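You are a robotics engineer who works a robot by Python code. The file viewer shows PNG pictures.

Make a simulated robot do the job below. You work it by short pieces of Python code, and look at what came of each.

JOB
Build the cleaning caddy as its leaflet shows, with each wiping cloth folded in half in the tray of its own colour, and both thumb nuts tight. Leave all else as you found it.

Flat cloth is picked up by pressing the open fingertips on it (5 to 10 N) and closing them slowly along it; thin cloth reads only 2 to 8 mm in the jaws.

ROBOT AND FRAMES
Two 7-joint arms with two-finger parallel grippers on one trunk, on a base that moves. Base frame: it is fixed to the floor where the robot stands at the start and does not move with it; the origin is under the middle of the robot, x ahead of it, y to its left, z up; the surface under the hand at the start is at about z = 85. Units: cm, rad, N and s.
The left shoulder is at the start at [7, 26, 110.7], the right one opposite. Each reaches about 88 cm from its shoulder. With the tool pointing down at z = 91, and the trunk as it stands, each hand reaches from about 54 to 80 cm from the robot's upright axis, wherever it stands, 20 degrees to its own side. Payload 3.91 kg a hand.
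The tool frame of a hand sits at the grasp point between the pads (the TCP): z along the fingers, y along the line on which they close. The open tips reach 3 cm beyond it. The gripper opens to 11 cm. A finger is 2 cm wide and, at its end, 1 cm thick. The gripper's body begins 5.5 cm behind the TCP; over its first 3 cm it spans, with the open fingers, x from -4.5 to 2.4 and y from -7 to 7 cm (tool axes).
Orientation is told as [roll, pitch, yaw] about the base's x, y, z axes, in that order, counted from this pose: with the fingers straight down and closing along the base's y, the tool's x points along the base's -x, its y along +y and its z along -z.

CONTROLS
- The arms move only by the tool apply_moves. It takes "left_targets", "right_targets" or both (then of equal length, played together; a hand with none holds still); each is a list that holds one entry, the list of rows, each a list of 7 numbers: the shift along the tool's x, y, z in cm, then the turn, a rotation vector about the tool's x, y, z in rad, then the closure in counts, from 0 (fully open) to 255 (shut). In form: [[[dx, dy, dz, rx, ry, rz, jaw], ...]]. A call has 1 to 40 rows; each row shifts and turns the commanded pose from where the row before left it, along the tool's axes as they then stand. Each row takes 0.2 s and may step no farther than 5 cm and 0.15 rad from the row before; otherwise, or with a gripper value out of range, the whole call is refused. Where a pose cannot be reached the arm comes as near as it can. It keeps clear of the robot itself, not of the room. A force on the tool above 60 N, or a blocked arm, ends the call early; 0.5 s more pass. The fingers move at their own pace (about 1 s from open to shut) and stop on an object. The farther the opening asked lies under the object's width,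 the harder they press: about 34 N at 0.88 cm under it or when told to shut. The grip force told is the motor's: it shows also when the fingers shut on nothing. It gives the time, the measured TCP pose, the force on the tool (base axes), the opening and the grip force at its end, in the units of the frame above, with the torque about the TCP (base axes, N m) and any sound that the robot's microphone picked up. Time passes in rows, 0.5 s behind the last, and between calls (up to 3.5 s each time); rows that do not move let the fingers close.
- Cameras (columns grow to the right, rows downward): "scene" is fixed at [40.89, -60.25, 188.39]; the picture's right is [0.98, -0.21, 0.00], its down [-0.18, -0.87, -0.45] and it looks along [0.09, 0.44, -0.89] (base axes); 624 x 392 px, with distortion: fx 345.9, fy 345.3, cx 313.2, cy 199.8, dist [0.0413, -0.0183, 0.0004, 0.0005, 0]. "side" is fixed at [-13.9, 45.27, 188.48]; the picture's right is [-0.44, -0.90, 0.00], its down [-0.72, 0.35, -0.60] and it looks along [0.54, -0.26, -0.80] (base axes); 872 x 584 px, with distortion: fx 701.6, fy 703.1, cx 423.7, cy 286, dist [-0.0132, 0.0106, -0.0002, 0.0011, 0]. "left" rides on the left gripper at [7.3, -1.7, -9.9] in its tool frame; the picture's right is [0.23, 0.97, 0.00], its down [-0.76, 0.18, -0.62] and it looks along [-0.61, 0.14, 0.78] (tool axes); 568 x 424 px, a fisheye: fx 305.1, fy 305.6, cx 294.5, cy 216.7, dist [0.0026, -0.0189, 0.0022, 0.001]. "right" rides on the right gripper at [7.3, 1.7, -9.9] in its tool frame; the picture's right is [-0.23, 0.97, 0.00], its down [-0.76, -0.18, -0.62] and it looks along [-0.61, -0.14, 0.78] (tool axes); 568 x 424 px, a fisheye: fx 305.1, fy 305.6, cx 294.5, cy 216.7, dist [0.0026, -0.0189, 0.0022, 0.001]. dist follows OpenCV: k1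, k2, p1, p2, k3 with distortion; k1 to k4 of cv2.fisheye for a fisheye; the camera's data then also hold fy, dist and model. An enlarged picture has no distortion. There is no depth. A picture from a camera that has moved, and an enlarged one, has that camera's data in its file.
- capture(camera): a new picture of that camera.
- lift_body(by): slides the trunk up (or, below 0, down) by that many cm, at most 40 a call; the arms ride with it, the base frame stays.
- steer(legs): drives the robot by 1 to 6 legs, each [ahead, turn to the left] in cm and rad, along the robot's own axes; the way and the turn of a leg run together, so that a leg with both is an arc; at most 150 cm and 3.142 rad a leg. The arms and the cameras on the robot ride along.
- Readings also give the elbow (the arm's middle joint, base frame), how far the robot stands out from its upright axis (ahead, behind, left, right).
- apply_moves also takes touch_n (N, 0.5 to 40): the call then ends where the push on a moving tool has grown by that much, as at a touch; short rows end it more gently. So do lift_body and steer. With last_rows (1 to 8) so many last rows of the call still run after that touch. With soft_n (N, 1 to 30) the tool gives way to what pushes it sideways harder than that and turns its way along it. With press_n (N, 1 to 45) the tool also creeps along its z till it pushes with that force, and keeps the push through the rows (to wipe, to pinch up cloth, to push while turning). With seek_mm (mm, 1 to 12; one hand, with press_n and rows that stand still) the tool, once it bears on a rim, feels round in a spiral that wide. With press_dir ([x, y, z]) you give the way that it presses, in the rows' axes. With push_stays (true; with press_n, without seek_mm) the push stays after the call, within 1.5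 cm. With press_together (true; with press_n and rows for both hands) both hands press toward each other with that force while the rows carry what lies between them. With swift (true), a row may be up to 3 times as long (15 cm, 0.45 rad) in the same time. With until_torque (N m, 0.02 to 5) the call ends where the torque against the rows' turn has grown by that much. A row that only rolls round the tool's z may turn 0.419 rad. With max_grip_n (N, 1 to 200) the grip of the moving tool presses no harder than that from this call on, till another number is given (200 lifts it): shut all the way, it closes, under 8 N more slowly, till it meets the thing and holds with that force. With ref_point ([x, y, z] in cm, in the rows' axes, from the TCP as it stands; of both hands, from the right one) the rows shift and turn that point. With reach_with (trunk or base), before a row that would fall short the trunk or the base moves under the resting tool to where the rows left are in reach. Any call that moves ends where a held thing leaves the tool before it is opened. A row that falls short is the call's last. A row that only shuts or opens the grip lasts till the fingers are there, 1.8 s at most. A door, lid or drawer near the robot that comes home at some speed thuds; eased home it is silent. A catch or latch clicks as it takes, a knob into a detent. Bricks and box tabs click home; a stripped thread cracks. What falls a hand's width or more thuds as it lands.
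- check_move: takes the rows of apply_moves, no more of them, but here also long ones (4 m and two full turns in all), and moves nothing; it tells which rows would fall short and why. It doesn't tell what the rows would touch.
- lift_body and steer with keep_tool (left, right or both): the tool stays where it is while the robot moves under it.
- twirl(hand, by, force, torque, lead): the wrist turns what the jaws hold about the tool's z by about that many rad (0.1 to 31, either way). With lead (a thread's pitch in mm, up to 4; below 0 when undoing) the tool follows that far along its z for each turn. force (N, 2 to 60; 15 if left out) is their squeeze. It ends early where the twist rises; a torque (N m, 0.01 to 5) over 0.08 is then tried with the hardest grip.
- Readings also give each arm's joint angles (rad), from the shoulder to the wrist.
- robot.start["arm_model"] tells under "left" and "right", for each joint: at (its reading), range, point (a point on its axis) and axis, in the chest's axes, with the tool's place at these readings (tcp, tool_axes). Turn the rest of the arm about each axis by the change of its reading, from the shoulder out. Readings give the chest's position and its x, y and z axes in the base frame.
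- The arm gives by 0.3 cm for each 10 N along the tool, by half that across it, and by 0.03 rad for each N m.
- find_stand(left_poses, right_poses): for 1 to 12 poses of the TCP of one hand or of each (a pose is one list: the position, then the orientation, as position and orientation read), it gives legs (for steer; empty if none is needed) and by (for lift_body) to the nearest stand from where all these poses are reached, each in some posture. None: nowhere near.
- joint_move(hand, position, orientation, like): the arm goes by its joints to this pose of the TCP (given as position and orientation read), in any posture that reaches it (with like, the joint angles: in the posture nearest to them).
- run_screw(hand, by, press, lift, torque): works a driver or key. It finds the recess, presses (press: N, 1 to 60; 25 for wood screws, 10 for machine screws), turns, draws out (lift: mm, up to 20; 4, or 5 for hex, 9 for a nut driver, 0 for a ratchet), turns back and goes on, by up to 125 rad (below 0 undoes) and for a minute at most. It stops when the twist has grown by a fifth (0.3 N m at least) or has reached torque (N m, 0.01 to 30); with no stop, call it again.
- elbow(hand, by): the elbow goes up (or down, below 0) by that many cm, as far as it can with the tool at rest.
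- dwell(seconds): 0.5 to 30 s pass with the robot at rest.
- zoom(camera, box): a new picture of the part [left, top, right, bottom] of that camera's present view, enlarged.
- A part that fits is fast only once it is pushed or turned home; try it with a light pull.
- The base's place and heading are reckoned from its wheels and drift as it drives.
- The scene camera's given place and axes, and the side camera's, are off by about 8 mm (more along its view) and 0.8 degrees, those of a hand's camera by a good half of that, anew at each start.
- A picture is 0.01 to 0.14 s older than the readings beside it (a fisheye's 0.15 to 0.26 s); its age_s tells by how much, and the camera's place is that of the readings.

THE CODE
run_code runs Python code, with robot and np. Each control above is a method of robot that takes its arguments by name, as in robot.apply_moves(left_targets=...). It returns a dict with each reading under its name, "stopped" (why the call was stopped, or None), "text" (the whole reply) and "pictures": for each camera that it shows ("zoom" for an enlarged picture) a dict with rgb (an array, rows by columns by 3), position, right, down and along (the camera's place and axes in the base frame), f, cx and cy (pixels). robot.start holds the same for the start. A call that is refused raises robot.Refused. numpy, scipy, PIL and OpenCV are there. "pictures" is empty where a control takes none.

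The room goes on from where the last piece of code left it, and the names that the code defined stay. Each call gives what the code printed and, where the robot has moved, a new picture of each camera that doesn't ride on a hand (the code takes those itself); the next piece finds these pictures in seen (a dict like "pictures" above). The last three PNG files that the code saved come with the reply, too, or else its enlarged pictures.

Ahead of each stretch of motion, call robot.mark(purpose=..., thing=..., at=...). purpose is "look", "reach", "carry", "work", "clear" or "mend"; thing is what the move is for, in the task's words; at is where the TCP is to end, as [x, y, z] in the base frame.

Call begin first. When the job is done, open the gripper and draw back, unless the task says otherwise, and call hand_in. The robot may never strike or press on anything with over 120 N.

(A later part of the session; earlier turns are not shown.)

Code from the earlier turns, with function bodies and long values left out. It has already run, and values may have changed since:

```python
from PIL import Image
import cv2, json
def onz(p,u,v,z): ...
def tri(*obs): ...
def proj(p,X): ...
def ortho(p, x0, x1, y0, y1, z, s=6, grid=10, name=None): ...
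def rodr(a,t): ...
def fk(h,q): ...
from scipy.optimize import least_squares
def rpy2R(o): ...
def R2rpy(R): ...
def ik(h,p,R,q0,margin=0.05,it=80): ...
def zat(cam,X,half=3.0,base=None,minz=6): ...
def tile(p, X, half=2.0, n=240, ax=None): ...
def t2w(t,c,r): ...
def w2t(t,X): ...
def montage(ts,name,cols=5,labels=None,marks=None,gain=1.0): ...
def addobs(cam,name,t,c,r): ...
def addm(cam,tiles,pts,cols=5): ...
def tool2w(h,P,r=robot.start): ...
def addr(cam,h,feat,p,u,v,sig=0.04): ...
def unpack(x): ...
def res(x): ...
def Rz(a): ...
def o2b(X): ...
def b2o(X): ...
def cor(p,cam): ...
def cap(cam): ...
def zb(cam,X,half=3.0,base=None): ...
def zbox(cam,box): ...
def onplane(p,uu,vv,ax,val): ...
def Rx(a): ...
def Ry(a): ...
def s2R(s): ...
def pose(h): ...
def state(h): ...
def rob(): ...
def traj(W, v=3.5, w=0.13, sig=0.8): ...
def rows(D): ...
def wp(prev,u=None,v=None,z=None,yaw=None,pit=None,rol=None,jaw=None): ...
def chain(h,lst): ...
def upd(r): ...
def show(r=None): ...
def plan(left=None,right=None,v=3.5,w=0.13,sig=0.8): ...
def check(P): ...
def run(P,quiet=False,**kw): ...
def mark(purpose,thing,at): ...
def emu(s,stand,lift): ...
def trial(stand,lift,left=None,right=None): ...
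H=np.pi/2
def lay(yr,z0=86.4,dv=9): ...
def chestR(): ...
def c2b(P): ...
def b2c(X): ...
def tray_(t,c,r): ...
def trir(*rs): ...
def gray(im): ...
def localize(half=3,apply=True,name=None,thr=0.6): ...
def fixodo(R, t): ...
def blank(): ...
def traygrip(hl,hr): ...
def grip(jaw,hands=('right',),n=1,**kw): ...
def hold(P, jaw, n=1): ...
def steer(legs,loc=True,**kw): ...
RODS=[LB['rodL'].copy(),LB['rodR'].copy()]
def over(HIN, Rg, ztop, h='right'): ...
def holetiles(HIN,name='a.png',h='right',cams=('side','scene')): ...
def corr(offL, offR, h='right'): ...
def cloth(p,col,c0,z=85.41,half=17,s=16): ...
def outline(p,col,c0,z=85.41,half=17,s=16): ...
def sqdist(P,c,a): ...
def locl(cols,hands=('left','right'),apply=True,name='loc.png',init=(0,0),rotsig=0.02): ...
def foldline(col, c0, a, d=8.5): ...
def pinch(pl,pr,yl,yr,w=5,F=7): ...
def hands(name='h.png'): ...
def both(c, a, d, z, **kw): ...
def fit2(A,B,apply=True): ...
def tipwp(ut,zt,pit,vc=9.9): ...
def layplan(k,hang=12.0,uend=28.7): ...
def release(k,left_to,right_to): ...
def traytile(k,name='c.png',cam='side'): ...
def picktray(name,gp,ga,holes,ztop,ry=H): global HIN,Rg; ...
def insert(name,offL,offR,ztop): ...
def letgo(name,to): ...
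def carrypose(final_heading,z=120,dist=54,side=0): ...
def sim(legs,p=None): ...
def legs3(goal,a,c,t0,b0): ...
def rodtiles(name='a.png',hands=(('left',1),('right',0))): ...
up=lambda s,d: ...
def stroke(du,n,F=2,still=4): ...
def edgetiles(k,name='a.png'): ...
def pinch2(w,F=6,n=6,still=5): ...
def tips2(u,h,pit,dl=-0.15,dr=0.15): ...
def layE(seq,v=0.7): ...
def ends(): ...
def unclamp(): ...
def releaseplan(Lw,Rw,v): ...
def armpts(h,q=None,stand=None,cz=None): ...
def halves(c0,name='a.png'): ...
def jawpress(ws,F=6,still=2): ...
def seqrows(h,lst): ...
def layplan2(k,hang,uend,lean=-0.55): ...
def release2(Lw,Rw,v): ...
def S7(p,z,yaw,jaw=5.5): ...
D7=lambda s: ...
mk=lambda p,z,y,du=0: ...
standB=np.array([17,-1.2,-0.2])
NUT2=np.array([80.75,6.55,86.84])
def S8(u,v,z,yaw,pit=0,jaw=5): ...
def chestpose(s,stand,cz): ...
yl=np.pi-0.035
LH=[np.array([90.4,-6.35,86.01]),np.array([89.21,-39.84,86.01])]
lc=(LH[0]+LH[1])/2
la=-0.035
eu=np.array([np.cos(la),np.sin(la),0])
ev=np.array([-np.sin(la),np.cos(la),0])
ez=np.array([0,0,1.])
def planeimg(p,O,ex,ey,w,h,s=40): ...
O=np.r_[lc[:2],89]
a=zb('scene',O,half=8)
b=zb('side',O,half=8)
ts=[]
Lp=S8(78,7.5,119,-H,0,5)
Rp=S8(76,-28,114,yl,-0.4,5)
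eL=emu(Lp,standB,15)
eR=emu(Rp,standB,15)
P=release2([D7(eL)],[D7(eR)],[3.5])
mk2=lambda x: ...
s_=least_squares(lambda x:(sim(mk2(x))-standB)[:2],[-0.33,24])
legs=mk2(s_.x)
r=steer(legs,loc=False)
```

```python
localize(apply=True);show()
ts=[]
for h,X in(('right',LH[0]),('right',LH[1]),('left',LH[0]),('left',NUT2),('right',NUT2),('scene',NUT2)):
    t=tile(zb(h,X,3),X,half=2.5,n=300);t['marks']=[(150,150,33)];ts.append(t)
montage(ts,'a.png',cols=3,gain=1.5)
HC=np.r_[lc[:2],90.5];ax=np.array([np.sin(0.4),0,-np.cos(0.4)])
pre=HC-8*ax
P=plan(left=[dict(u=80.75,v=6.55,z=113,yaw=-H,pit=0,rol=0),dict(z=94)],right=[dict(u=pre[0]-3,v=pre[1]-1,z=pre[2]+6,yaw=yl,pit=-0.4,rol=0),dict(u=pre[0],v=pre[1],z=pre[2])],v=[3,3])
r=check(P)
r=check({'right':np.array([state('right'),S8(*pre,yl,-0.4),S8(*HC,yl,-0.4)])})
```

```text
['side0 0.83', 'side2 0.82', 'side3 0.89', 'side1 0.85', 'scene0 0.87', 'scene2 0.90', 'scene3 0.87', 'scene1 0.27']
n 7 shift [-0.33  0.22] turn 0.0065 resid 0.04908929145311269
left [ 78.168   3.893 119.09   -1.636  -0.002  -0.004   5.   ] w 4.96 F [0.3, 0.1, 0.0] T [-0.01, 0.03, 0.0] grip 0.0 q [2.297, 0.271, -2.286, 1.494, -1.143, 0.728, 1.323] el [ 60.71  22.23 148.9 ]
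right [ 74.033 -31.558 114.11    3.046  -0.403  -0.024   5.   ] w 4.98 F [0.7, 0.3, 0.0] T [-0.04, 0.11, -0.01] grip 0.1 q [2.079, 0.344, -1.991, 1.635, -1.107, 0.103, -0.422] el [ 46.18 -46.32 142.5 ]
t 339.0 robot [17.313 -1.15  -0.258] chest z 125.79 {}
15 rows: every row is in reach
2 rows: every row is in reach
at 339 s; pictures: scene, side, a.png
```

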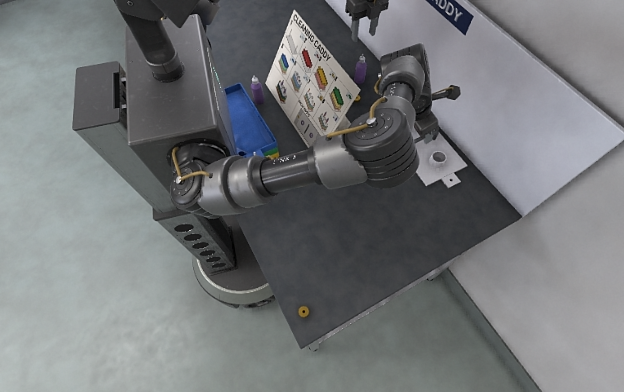

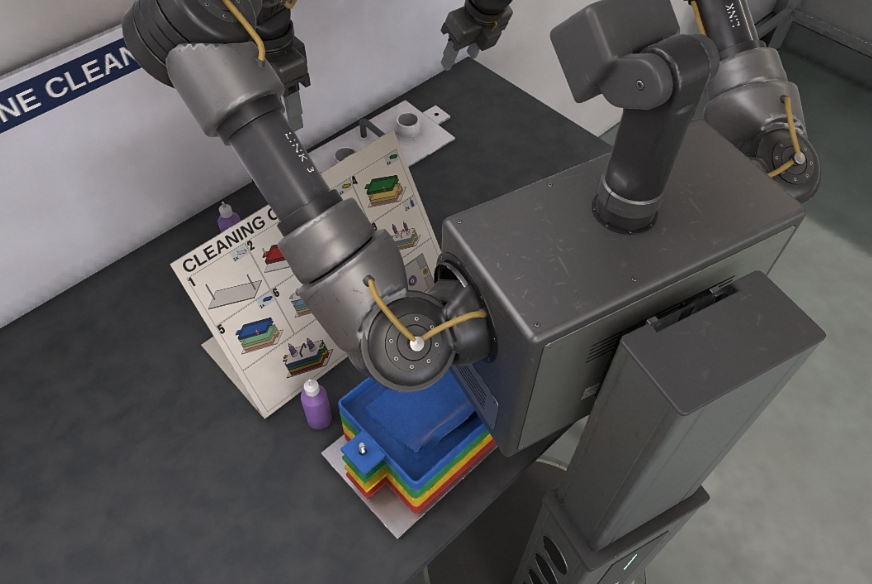

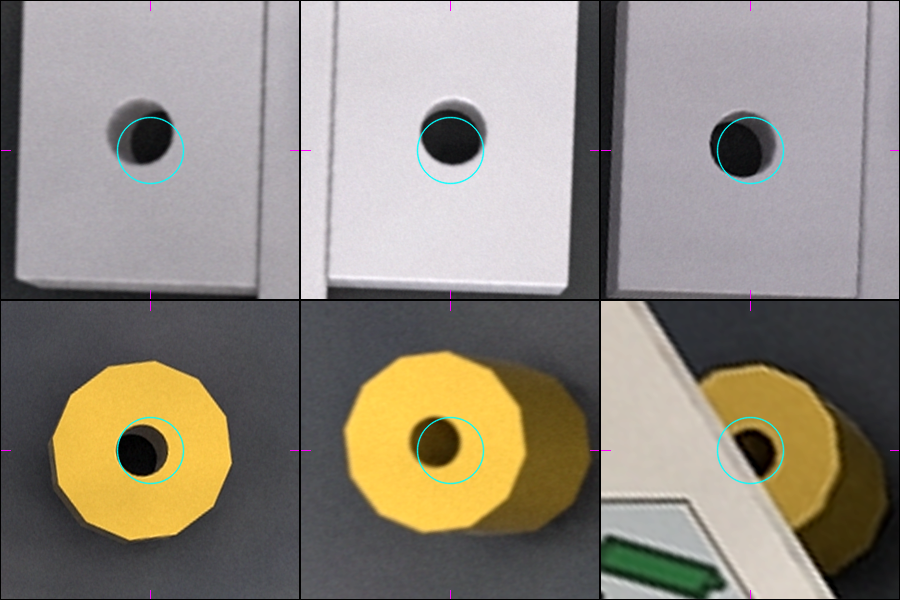

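```python
yn=-H+0.14
HC=np.r_[lc[:2]+[0.15,0.05],90.5];pre=HC-7*ax
P=plan(left=[dict(u=80.8,v=6.65,z=113,yaw=yn,pit=0,rol=0),dict(z=92)],right=[dict(u=pre[0]-3,v=pre[1]-1.5,z=pre[2]+6,yaw=yl,pit=-0.4,rol=0),dict(u=pre[0],v=pre[1],z=pre[2],jaw=4)],v=[3,2.6])
r=check(P)
if 'every row' in r['text']:
    mark('reach','lid and thumb nut',HC);r=run(P)
    hands();print(armpts('left').round(1))
```

```text
17 rows: every row is in reach
left [80.852  6.597 91.99  -1.435  0.003 -0.002  5.   ] w 4.96 F [-0.1, 0.4, 0.3] T [-0.04, -0.02, 0.0] grip 0.0 q [1.731, 0.367, -2.213, 1.4, -1.014, 0.246, 1.449] el [ 68.35  23.75 129.7 ]
right [ 87.271 -23.043  96.92    3.105  -0.4     0.002   4.   ] w 3.98 F [0.6, 0.6, -0.1] T [-0.09, 0.08, -0.02] grip 0.0 q [1.658, -0.12, -2.161, 0.778, -0.878, 0.202, -0.721] el [ 55.09 -30.81 127.3 ]
t 342.8 robot [17.303 -1.147 -0.258] chest z 125.71 {"left joints allow a turn about the tool's z of": [4.538, -1.745], "right joints allow a turn about the tool's z of": [6.283, -2.618]}
[[ 28.7  15.1 125.7]
 [ 30.6  22.1 125.7]
 [ 41.8  23.4 127.4]
 [ 68.3  23.7 129.7]
 [ 79.1   6.2 118.5]
 [ 80.9   6.7 111. ]
 [ 80.9   6.7 105.5]
 [ 80.8   6.6  92. ]]
at 343 s; pictures: scene, side, h.png
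```

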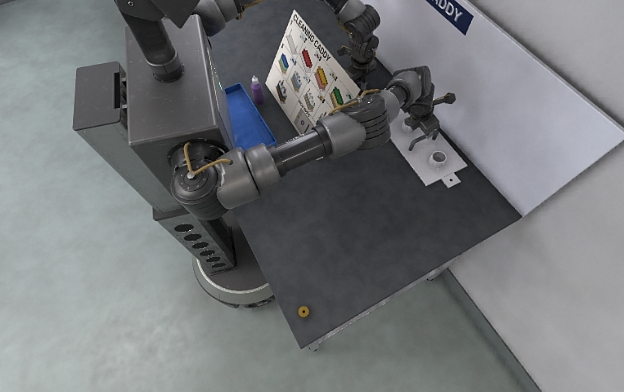

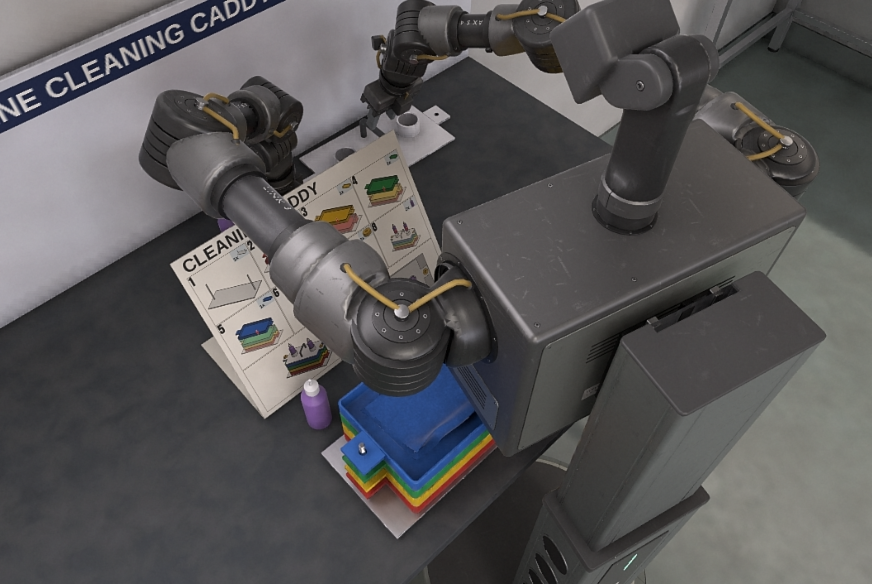

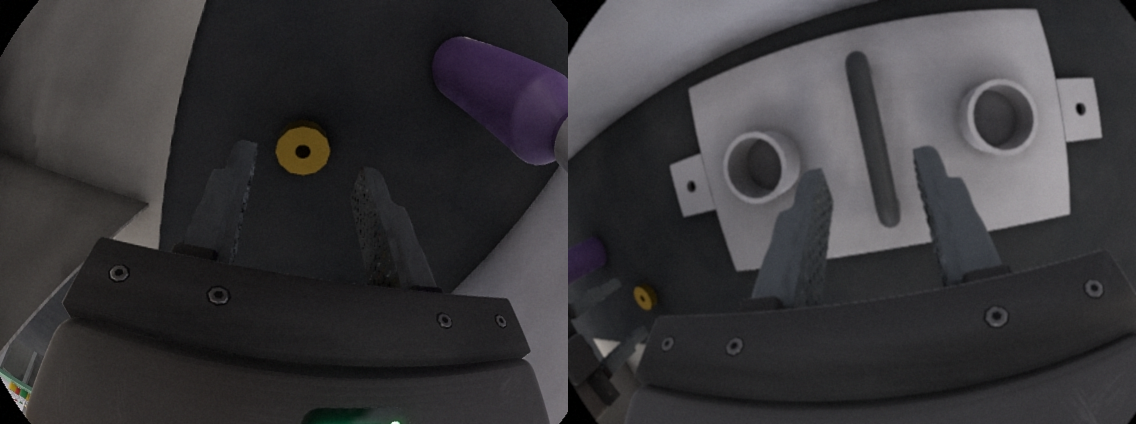

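```python
def toolimg(p,h,zt,w=8,hh=6,s=70,c=(0,0)):
    # picture on the plane tool z = zt; right = tool y, up = tool x
    pp,R=pose(h);return planeimg(p,pp+zt*R[:,2]+c[0]*R[:,0]+c[1]*R[:,1],R[:,1],R[:,0],w,hh,s)
def gain(im,g): return np.clip(im.astype(float)*g,0,255).astype(np.uint8)
pp,R=pose('left');p=zb('left',pp+4*R[:,2],4.5)
Image.fromarray(gain(np.hstack([toolimg(p,'left',3),toolimg(p,'left',pp[2]-86.84)]),1.8)).save('a.png')
p2=zb('right',pp+3.5*R[:,2],5);Image.fromarray(gain(p2['rgb'],1.8)).save('b.png')
ts=[]
for h,X in(('right',LH[0]),('right',LH[1]),('left',NUT2),('right',NUT2)):
    t=tile(zb(h,X,3),X,half=2.5,n=300);t['marks']=[(150,150,33)];ts.append(t)
montage(ts,'c.png',cols=4,gain=1.5)
```

```text
at 343 s; pictures: a.png, b.png, c.png
```

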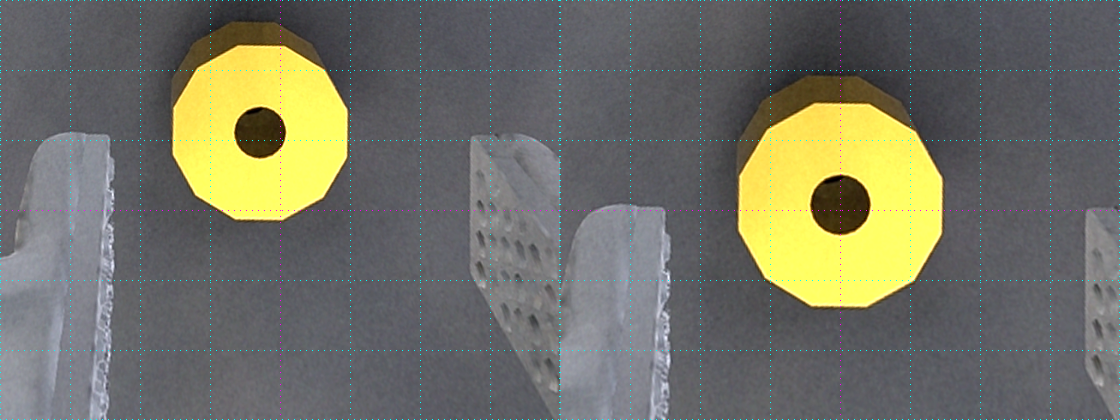

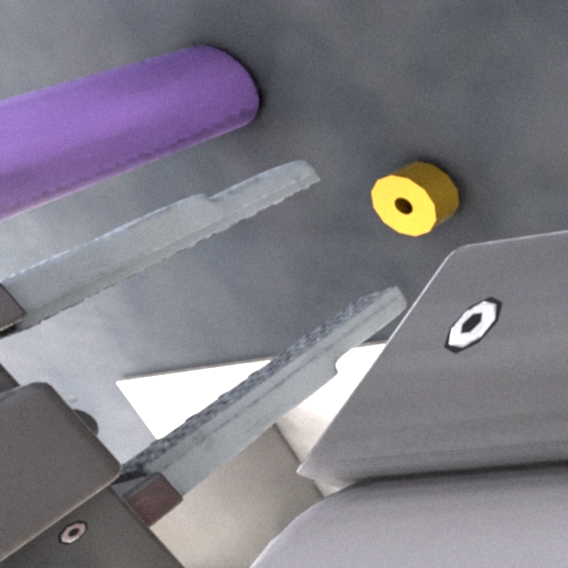

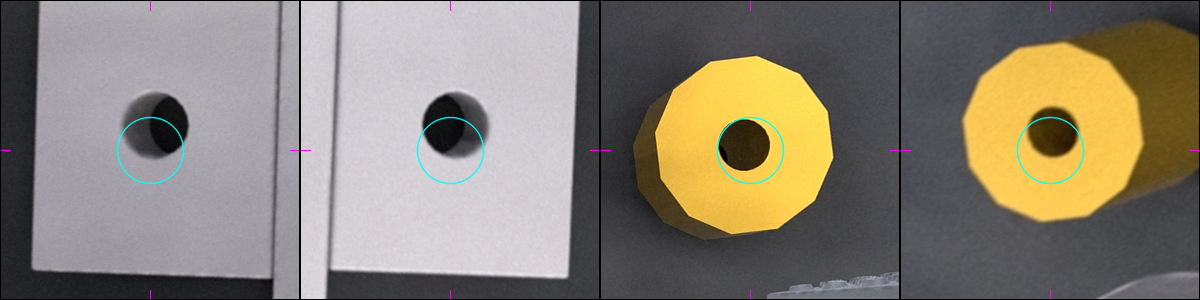

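```python
pp,R=pose('left');g=pp-0.15*R[:,1]+(pp[2]-88.7)*R[:,2]
HC=np.r_[lc[:2]+[0.15,-0.03],90.5]
P=plan(left=[dict(u=g[0],v=g[1],z=88.7,yaw=yn,pit=0,rol=0,jaw=4.2)],right=[dict(u=HC[0],v=HC[1],z=HC[2],yaw=yl,pit=-0.4,rol=0,jaw=3)],v=1.6)
r=check(P)
if 'every row' in r['text']:
    mark('reach','lid and thumb nut',HC);r=run(hold(P,0))
    pg,Rg=pose('right');HIN=[Rg.T@(x+[0.15,-0.03,0]-pg) for x in LH];print(HIN)
    pp,R=pose('left');p=zb('left',pp+3*R[:,2],3.5)
    Image.fromarray(gain(np.hstack([toolimg(p,'left',3),toolimg(p,'left',pp[2]-86.84)]),1.8)).save('a.png')
    hands()
```

```text
7 rows: right hand would fall short: row 7 (row 7: joint 3 at its end (1 is at the shoulder); short by 0.4 cm and 0.0 rad; another posture of the arm reaches the last pose; with reach_with the robot looks for a place from which the rows are in reach)
at 343 s; pictures: scene, side
```

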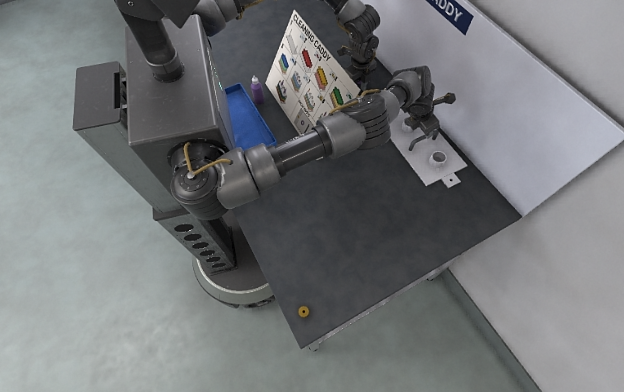

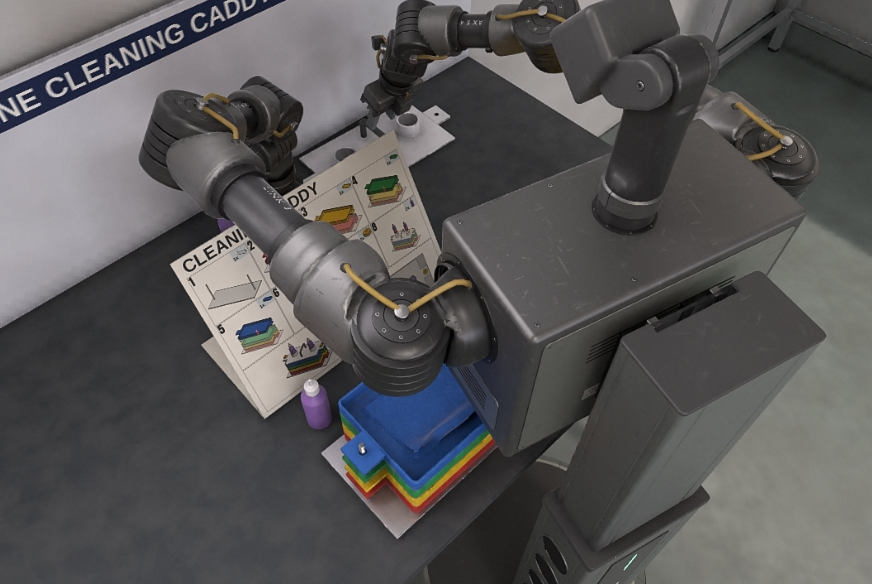

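```python
pit=-0.47;ax=np.array([np.sin(-pit),0,-np.cos(pit)]);G=HC-0.8*ax
P=plan(left=[dict(u=g[0],v=g[1],z=88.7,yaw=yn,pit=0,rol=0,jaw=4.2)],right=[dict(u=G[0],v=G[1],z=G[2],yaw=yl,pit=pit,rol=0,jaw=3)],v=1.6)
r=check(P)
if 'every row' in r['text']:
    mark('reach','lid and thumb nut',G);r=run(hold(P,0))
    pg,Rg=pose('right');HIN=[Rg.T@(x+[0.15,-0.03,0]-pg) for x in LH];print(HIN)
    pp,R=pose('left');p=zb('left',pp+3*R[:,2],3.5)
    Image.fromarray(gain(np.hstack([toolimg(p,'left',3),toolimg(p,'left',pp[2]-86.84)]),1.8)).save('a.png')
    hands()
```

```text
7 rows: every row is in reach
left [80.709  6.643 88.67  -1.427 -0.001  0.005  0.   ] w 2.77 F [-0.1, 0.0, 0.0] T [0.0, -0.02, 0.01] grip 34.3 q [1.648, 0.36, -2.189, 1.351, -1.009, 0.19, 1.428] el [ 68.54  23.38 126.9 ]
right [ 89.624 -23.08   91.23    3.112  -0.471  -0.005   0.   ] w 1.34 F [2.2, 0.7, 0.0] T [-0.19, 0.15, -0.02] grip 33.9 q [1.497, -0.211, -2.253, 0.517, -0.745, 0.218, -0.782] el [ 54.97 -27.62 121.3 ]
t 345.8 robot [17.303 -1.147 -0.258] chest z 125.94 {"left joints allow a turn about the tool's z of": [4.538, -1.745], "right joints allow a turn about the tool's z of": [4.189, -2.443]}
[array([ -2.04, -16.67,   4.98]), array([-2.1 , 16.84,  4.62])]
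at 346 s; pictures: scene, side, a.png, h.png
```

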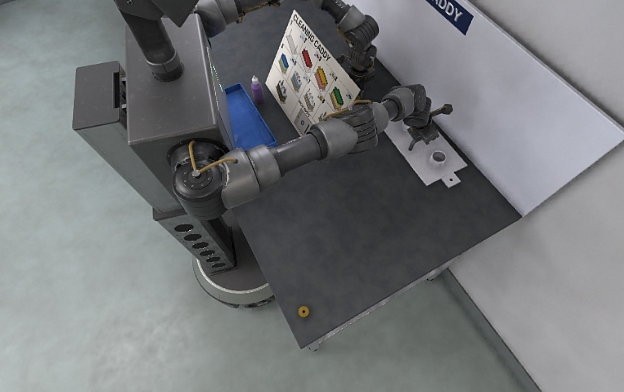

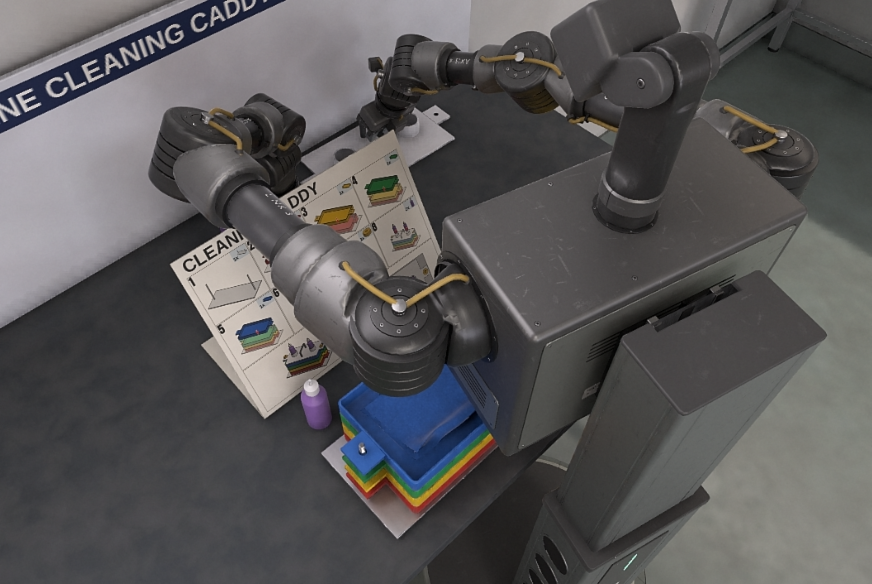

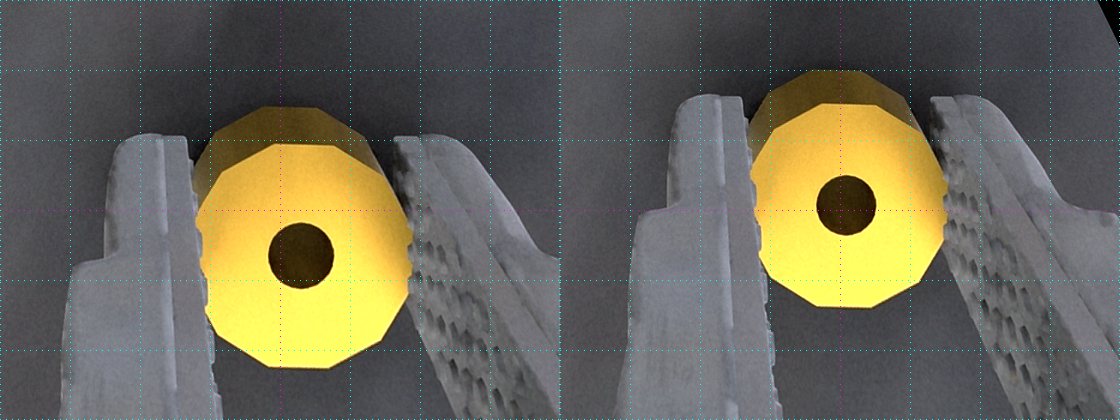

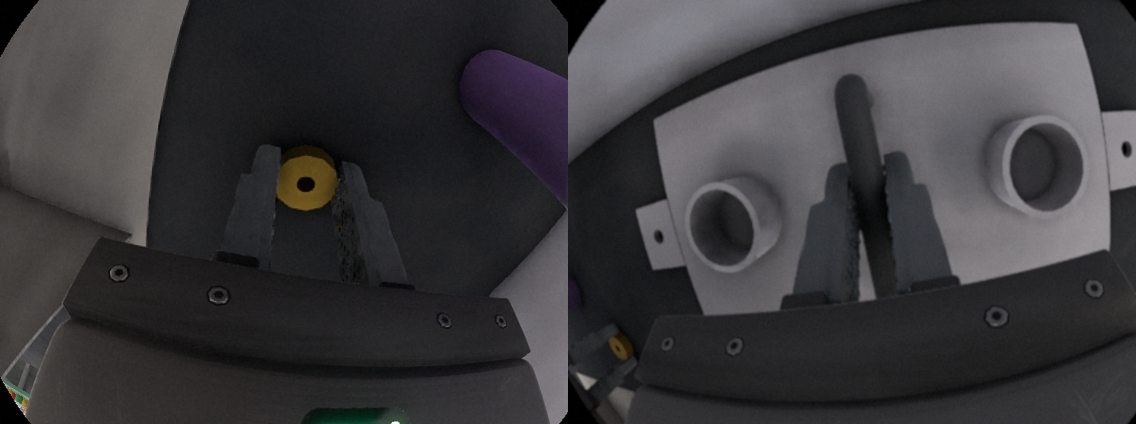

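```python
sl,sr=state('left'),state('right')
P=plan(left=[dict(z=92),dict(z=113),dict(u=77,v=14,z=119.5)],right=[dict(u=sr[0]-0.5,z=sr[2]+3),dict(u=sr[0]-4,z=113),dict(u=79,v=-24,z=122)],v=[1.3,3.2,3.2])
r=check(P)
if 'every row' in r['text']:
    mark('carry','lid and thumb nut',[79,-24,122]);r=run(P)
    pg2,Rg2=pose('right');ts=[]
    for cam in('right','scene','side'):
        for x in HIN:
            X=pg2+Rg2@x
            try:
                t=tile(zb(cam,X,3),X,half=2.5,n=300);t['marks']=[(150,150,33)];ts.append(t)
            except Exception as e: print(cam,e)
    montage(ts,'c.png',cols=4,gain=1.3);hands()
```

```text
16 rows: every row is in reach
left [ 76.984  14.062 119.44   -1.427  -0.001   0.005   0.   ] w 2.77 F [0.2, 0.2, -0.7] T [-0.03, 0.03, -0.01] grip 33.6 q [2.342, 0.525, -2.243, 1.66, -1.295, 0.623, 1.398] el [ 59.71  31.81 148.2 ]
right [ 79.096 -24.2   122.02    3.11   -0.469  -0.004   0.   ] w 1.34 F [0.8, 1.0, -4.1] T [-0.13, 0.12, -0.05] grip 33.9 q [2.131, 0.136, -1.894, 1.342, -1.185, 0.206, -0.538] el [ 48.23 -38.68 145.2 ]
t 349.7 robot [17.303 -1.147 -0.258] chest z 125.84 {"left joints allow a turn about the tool's z of": [4.538, -1.571], "right joints allow a turn about the tool's z of": [3.665, -2.793]}
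at 350 s; pictures: scene, side, c.png, h.png
```

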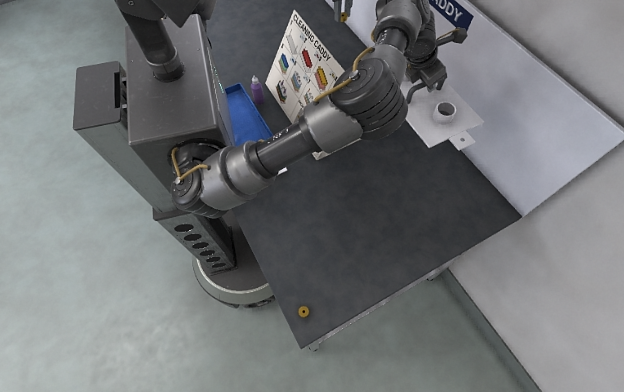

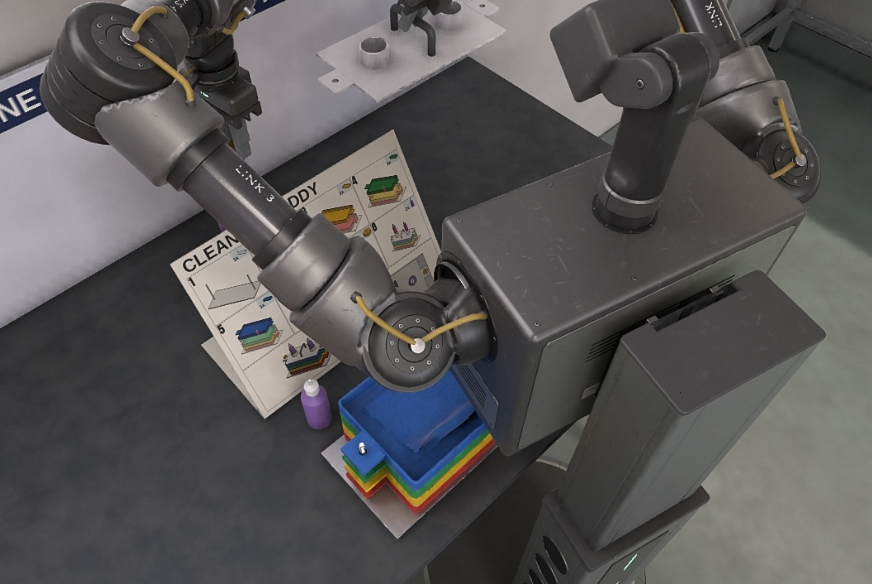

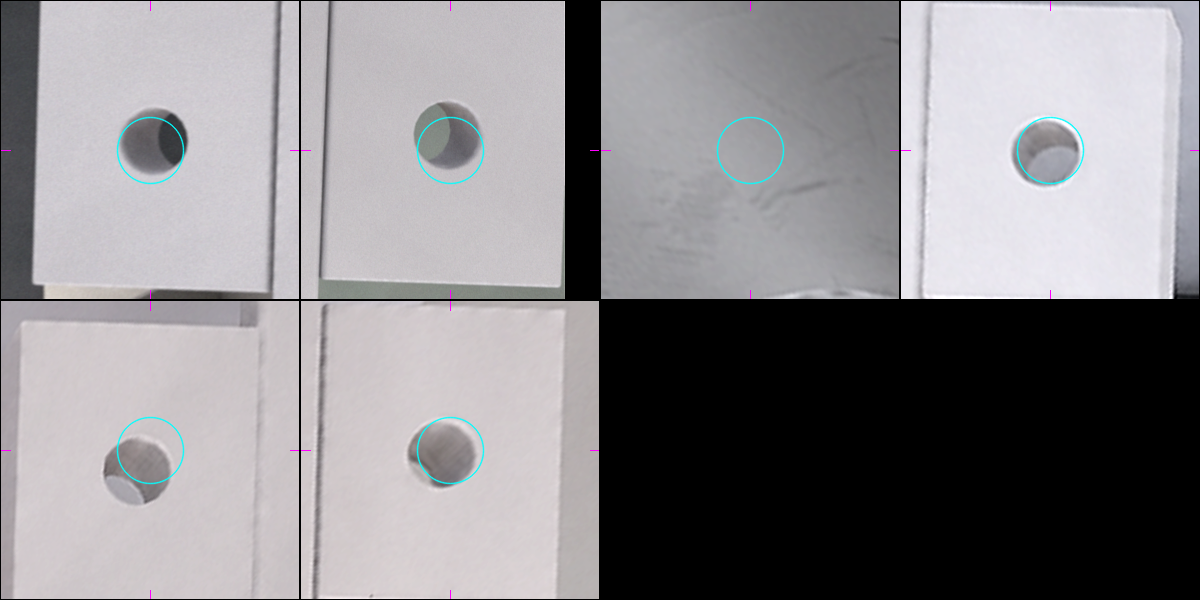

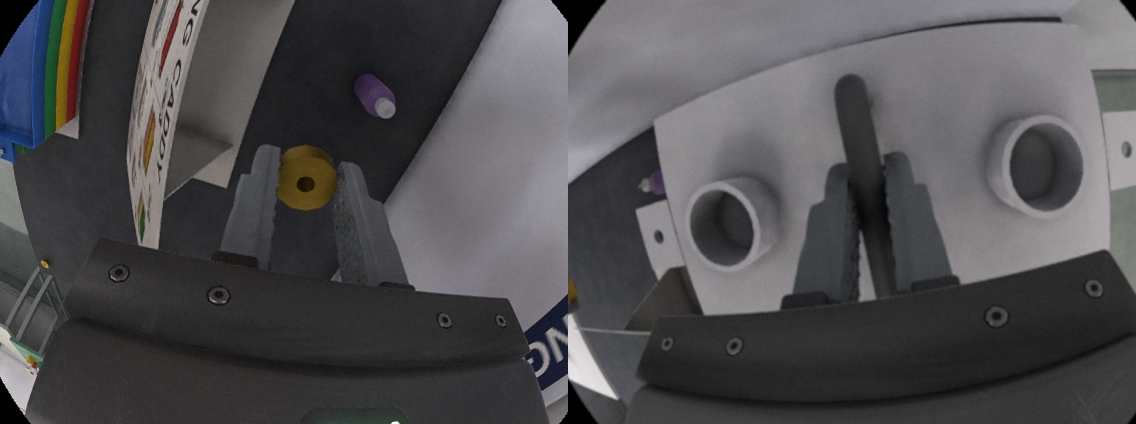

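```python
goal=np.array([-11.5,5.0,0.11])
mk2=lambda x:[[x[1],0],[-7,goal[2]-rob()[2]]]
s_=least_squares(lambda x:(sim(mk2(x))-goal)[:2],[0,-22]);legs=mk2(s_.x);print(legs,sim(legs))
mark('carry','lid',[53,6,122]);r=steer(legs,loc=False)
localize(name='loc.png');show()
tg=over(HIN,Rg,102.2);print(tg)
ts=[]
for h,i in(('left',0),('right',0),('right',1),('side',0),('side',1),('scene',0),('scene',1)):
    try:
        t=tile(zb(h,RODS[i],3),RODS[i],half=1.5,n=300);t['marks']=[(150,150,40)];ts.append(t)
    except Exception as e: print(h,i,e)
montage(ts,'c.png',cols=4,gain=1.3);hands()
```

```text
[[np.float64(-22.575083374977112), 0], [-7, np.float64(0.3682536397355)]] [-11.46   5.13   0.11]
left [ 39.014  40.794 119.46   -1.06   -0.002   0.005   0.   ] w 2.77 F [-0.4, 0.5, -0.3] T [-0.06, -0.05, 0.0] grip 34.5 q [2.342, 0.525, -2.241, 1.66, -1.295, 0.623, 1.398] el [ 16.67  51.11 148.1 ]
right [ 54.617   5.887 122.07    3.438  -0.442   0.16    0.   ] w 1.34 F [-0.1, 1.0, -3.7] T [-0.13, 0.04, -0.05] grip 34.2 q [2.131, 0.136, -1.892, 1.34, -1.185, 0.209, -0.538] el [ 31.21 -18.87 145.1 ]
t 353.0 robot [-11.192   5.056   0.106] chest z 125.84 {}
['side0 0.73', 'side2 0.79', 'scene0 0.74', 'scene2 0.82']
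n 4 shift [ 0.05 -0.16] turn -0.0018 resid 0.06105525488890784
left [ 39.106  40.564 119.46   -1.062  -0.002   0.005   0.   ] w 2.77 F [-0.4, 0.5, -0.3] T [-0.06, -0.05, 0.0] grip 34.5 q [2.342, 0.525, -2.241, 1.66, -1.295, 0.623, 1.398] el [ 16.78  50.92 148.1 ]
right [ 54.647   5.63  122.07    3.437  -0.442   0.159   0.   ] w 1.34 F [-0.1, 1.0, -3.7] T [-0.13, 0.04, -0.05] grip 34.2 q [2.131, 0.136, -1.892, 1.34, -1.185, 0.209, -0.538] el [ 31.19 -19.09 145.1 ]
t 353.0 robot [-11.163   4.915   0.104] chest z 125.84 {}
{'u': np.float64(33.638648667052685), 'v': np.float64(9.935403473775477), 'z': np.float64(107.41999999999996), 'yaw': np.float64(3.1432476095322244), 'pit': np.float64(-0.4709827534475668), 'rol': np.float64(0.01084268070610439)}
at 353 s; pictures: scene, side, loc.png, c.png, h.png
```

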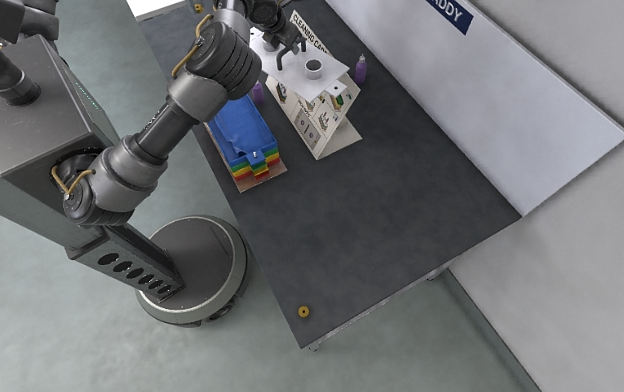

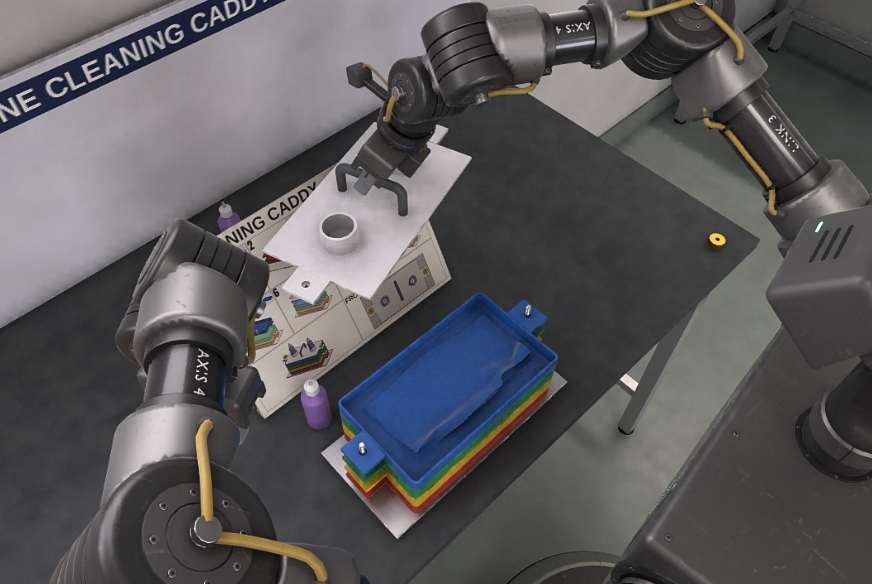

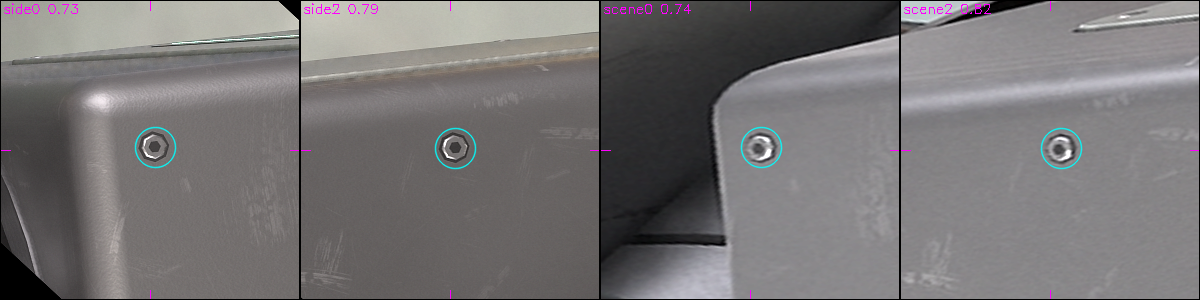

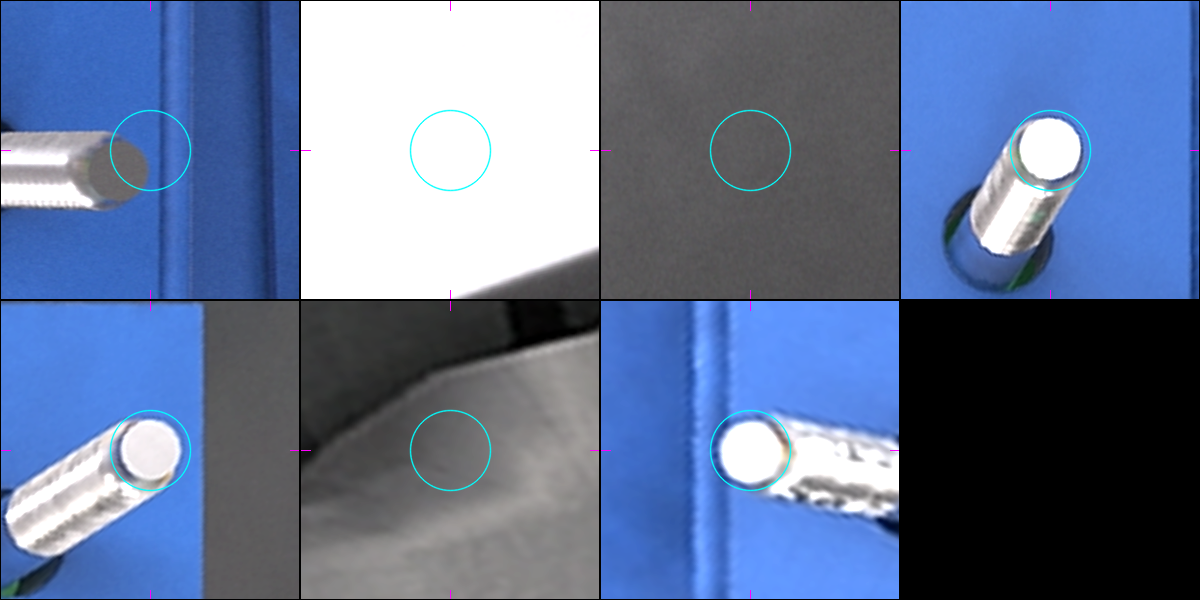

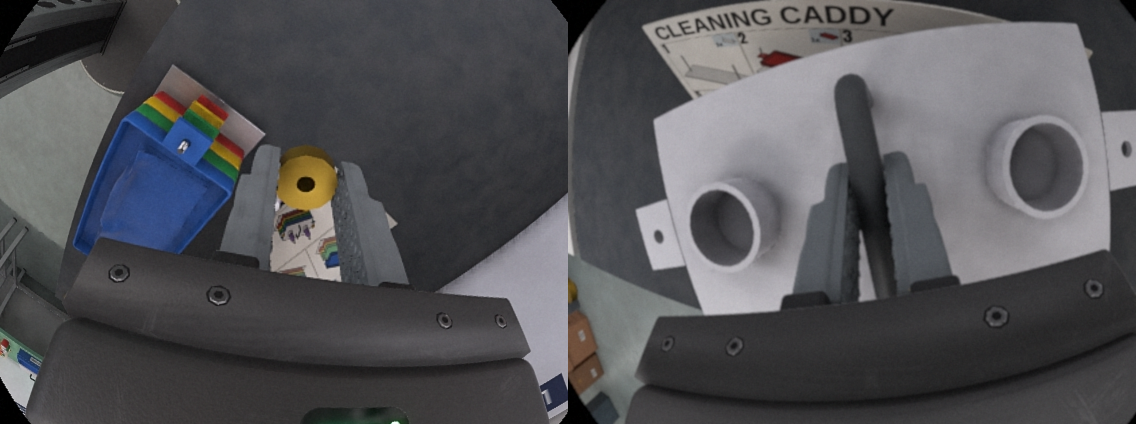

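```python
tg=over(HIN,Rg,102.1)
P=plan(right=[{**tg,'u':tg['u']+3,'z':tg['z']+6},{**tg,'z':tg['z']+2},tg],v=[3,2,1.2])
r=check(P)
if 'every row' in r['text']:
    mark('carry','lid',[tg['u'],tg['v'],tg['z']]);r=run(P)
    ts=holetiles(HIN,cams=('side','scene','left'))
```

```text
14 rows: every row is in reach
left [ 39.259  40.452 119.43   -1.064   0.001   0.005   0.   ] w 2.77 F [-0.1, 0.5, -0.5] T [-0.06, -0.02, 0.0] grip 34.0 q [2.34, 0.525, -2.241, 1.66, -1.295, 0.621, 1.398] el [ 16.87  50.89 148.2 ]
right [ 33.754   9.809 107.26    3.144  -0.469   0.013   0.   ] w 1.34 F [0.3, 1.0, -3.9] T [-0.14, 0.05, -0.05] grip 33.9 q [2.124, -0.159, -1.955, 2.066, -1.208, -0.091, 0.71] el [ 29.38  -8.19 144.3 ]
t 356.0 robot [-11.153   4.912   0.104] chest z 125.87 {"right joints allow a turn about the tool's z of": [2.269, -3.665]}
holes by arm [array([ 34.05,  26.54, 102.07]), array([ 34.1 ,  -6.97, 102.01])] off rods [array([ 0.08, -0.11,  1.57]), array([ 0.13, -0.12,  1.51])]
at 356 s; pictures: scene, side, a.png
```

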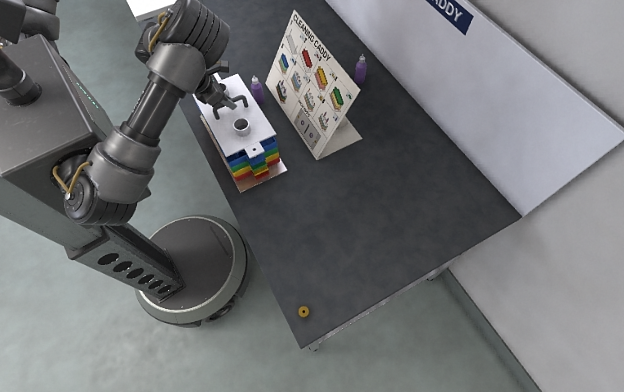

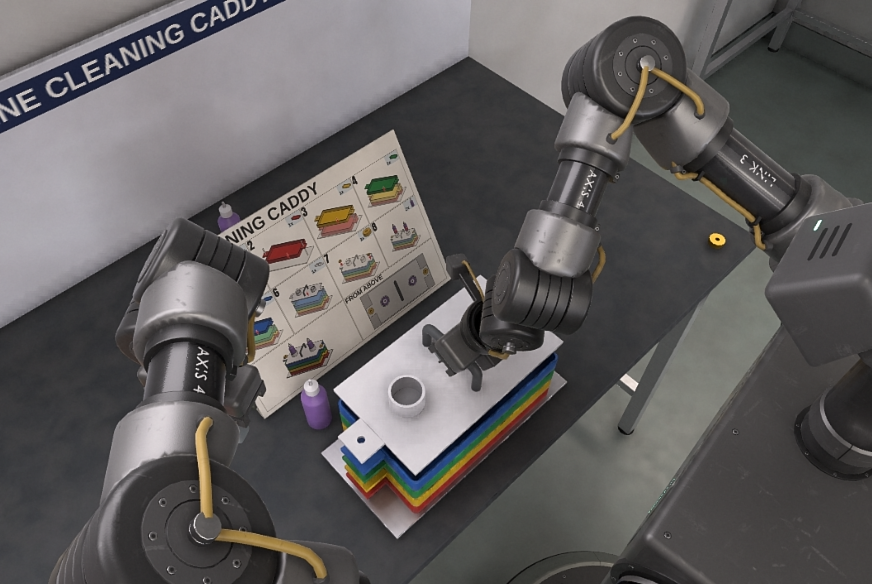

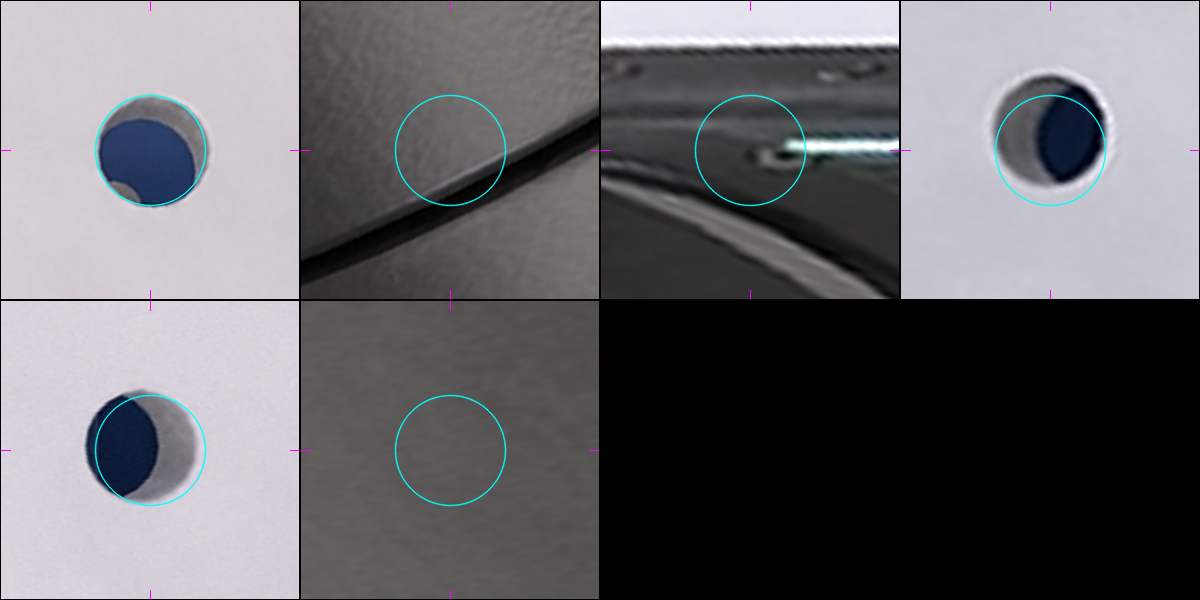

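```python
ok=insert('lid',(0.0,-0.02),(0.2,-0.02),98.94);print(ok)
p=zb('side',[34,9.9,99],half=16);Image.fromarray(p['rgb']).save('a.png')
p=zb('scene',[34,0,97],half=9);Image.fromarray(p['rgb']).save('b.png')
```

```text
left [ 39.265  40.439 119.43   -1.064   0.001   0.005   0.   ] w 2.77 F [-0.1, 0.4, -0.5] T [-0.06, -0.02, 0.01] grip 33.4 q [2.34, 0.525, -2.241, 1.66, -1.295, 0.621, 1.398] el [ 16.87  50.89 148.2 ]
right [ 33.618   9.875 105.5     3.136  -0.47    0.009   0.   ] w 1.34 F [0.2, 0.9, -3.7] T [-0.13, 0.06, -0.04] grip 33.8 q [2.087, -0.178, -1.977, 2.061, -1.208, -0.126, 0.733] el [ 29.85  -7.4  143.  ]
t 357.5 robot [-11.153   4.912   0.104] chest z 125.87 {"right joints allow a turn about the tool's z of": [2.269, -3.665]}
left [ 39.256  40.442 119.44   -1.064   0.001   0.005   0.   ] w 2.77 F [-0.1, 0.4, -0.4] T [-0.05, -0.02, 0.0] grip 34.1 q [2.34, 0.525, -2.241, 1.66, -1.295, 0.621, 1.398] el [ 16.87  50.89 148.2 ]
right [ 33.64    9.878 103.96    3.135  -0.47    0.013   0.   ] w 1.34 F [0.4, 1.1, -4.1] T [-0.14, 0.06, -0.06] grip 33.4 q [2.054, -0.19, -2.002, 2.054, -1.206, -0.164, 0.74] el [ 30.29  -7.02 141.7 ]
t 358.8 robot [-11.153   4.912   0.104] chest z 125.87 {"right joints allow a turn about the tool's z of": [2.269, -3.665]}
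expected z 104.16070624502305
True
at 359 s; pictures: scene, side, a.png, b.png
```

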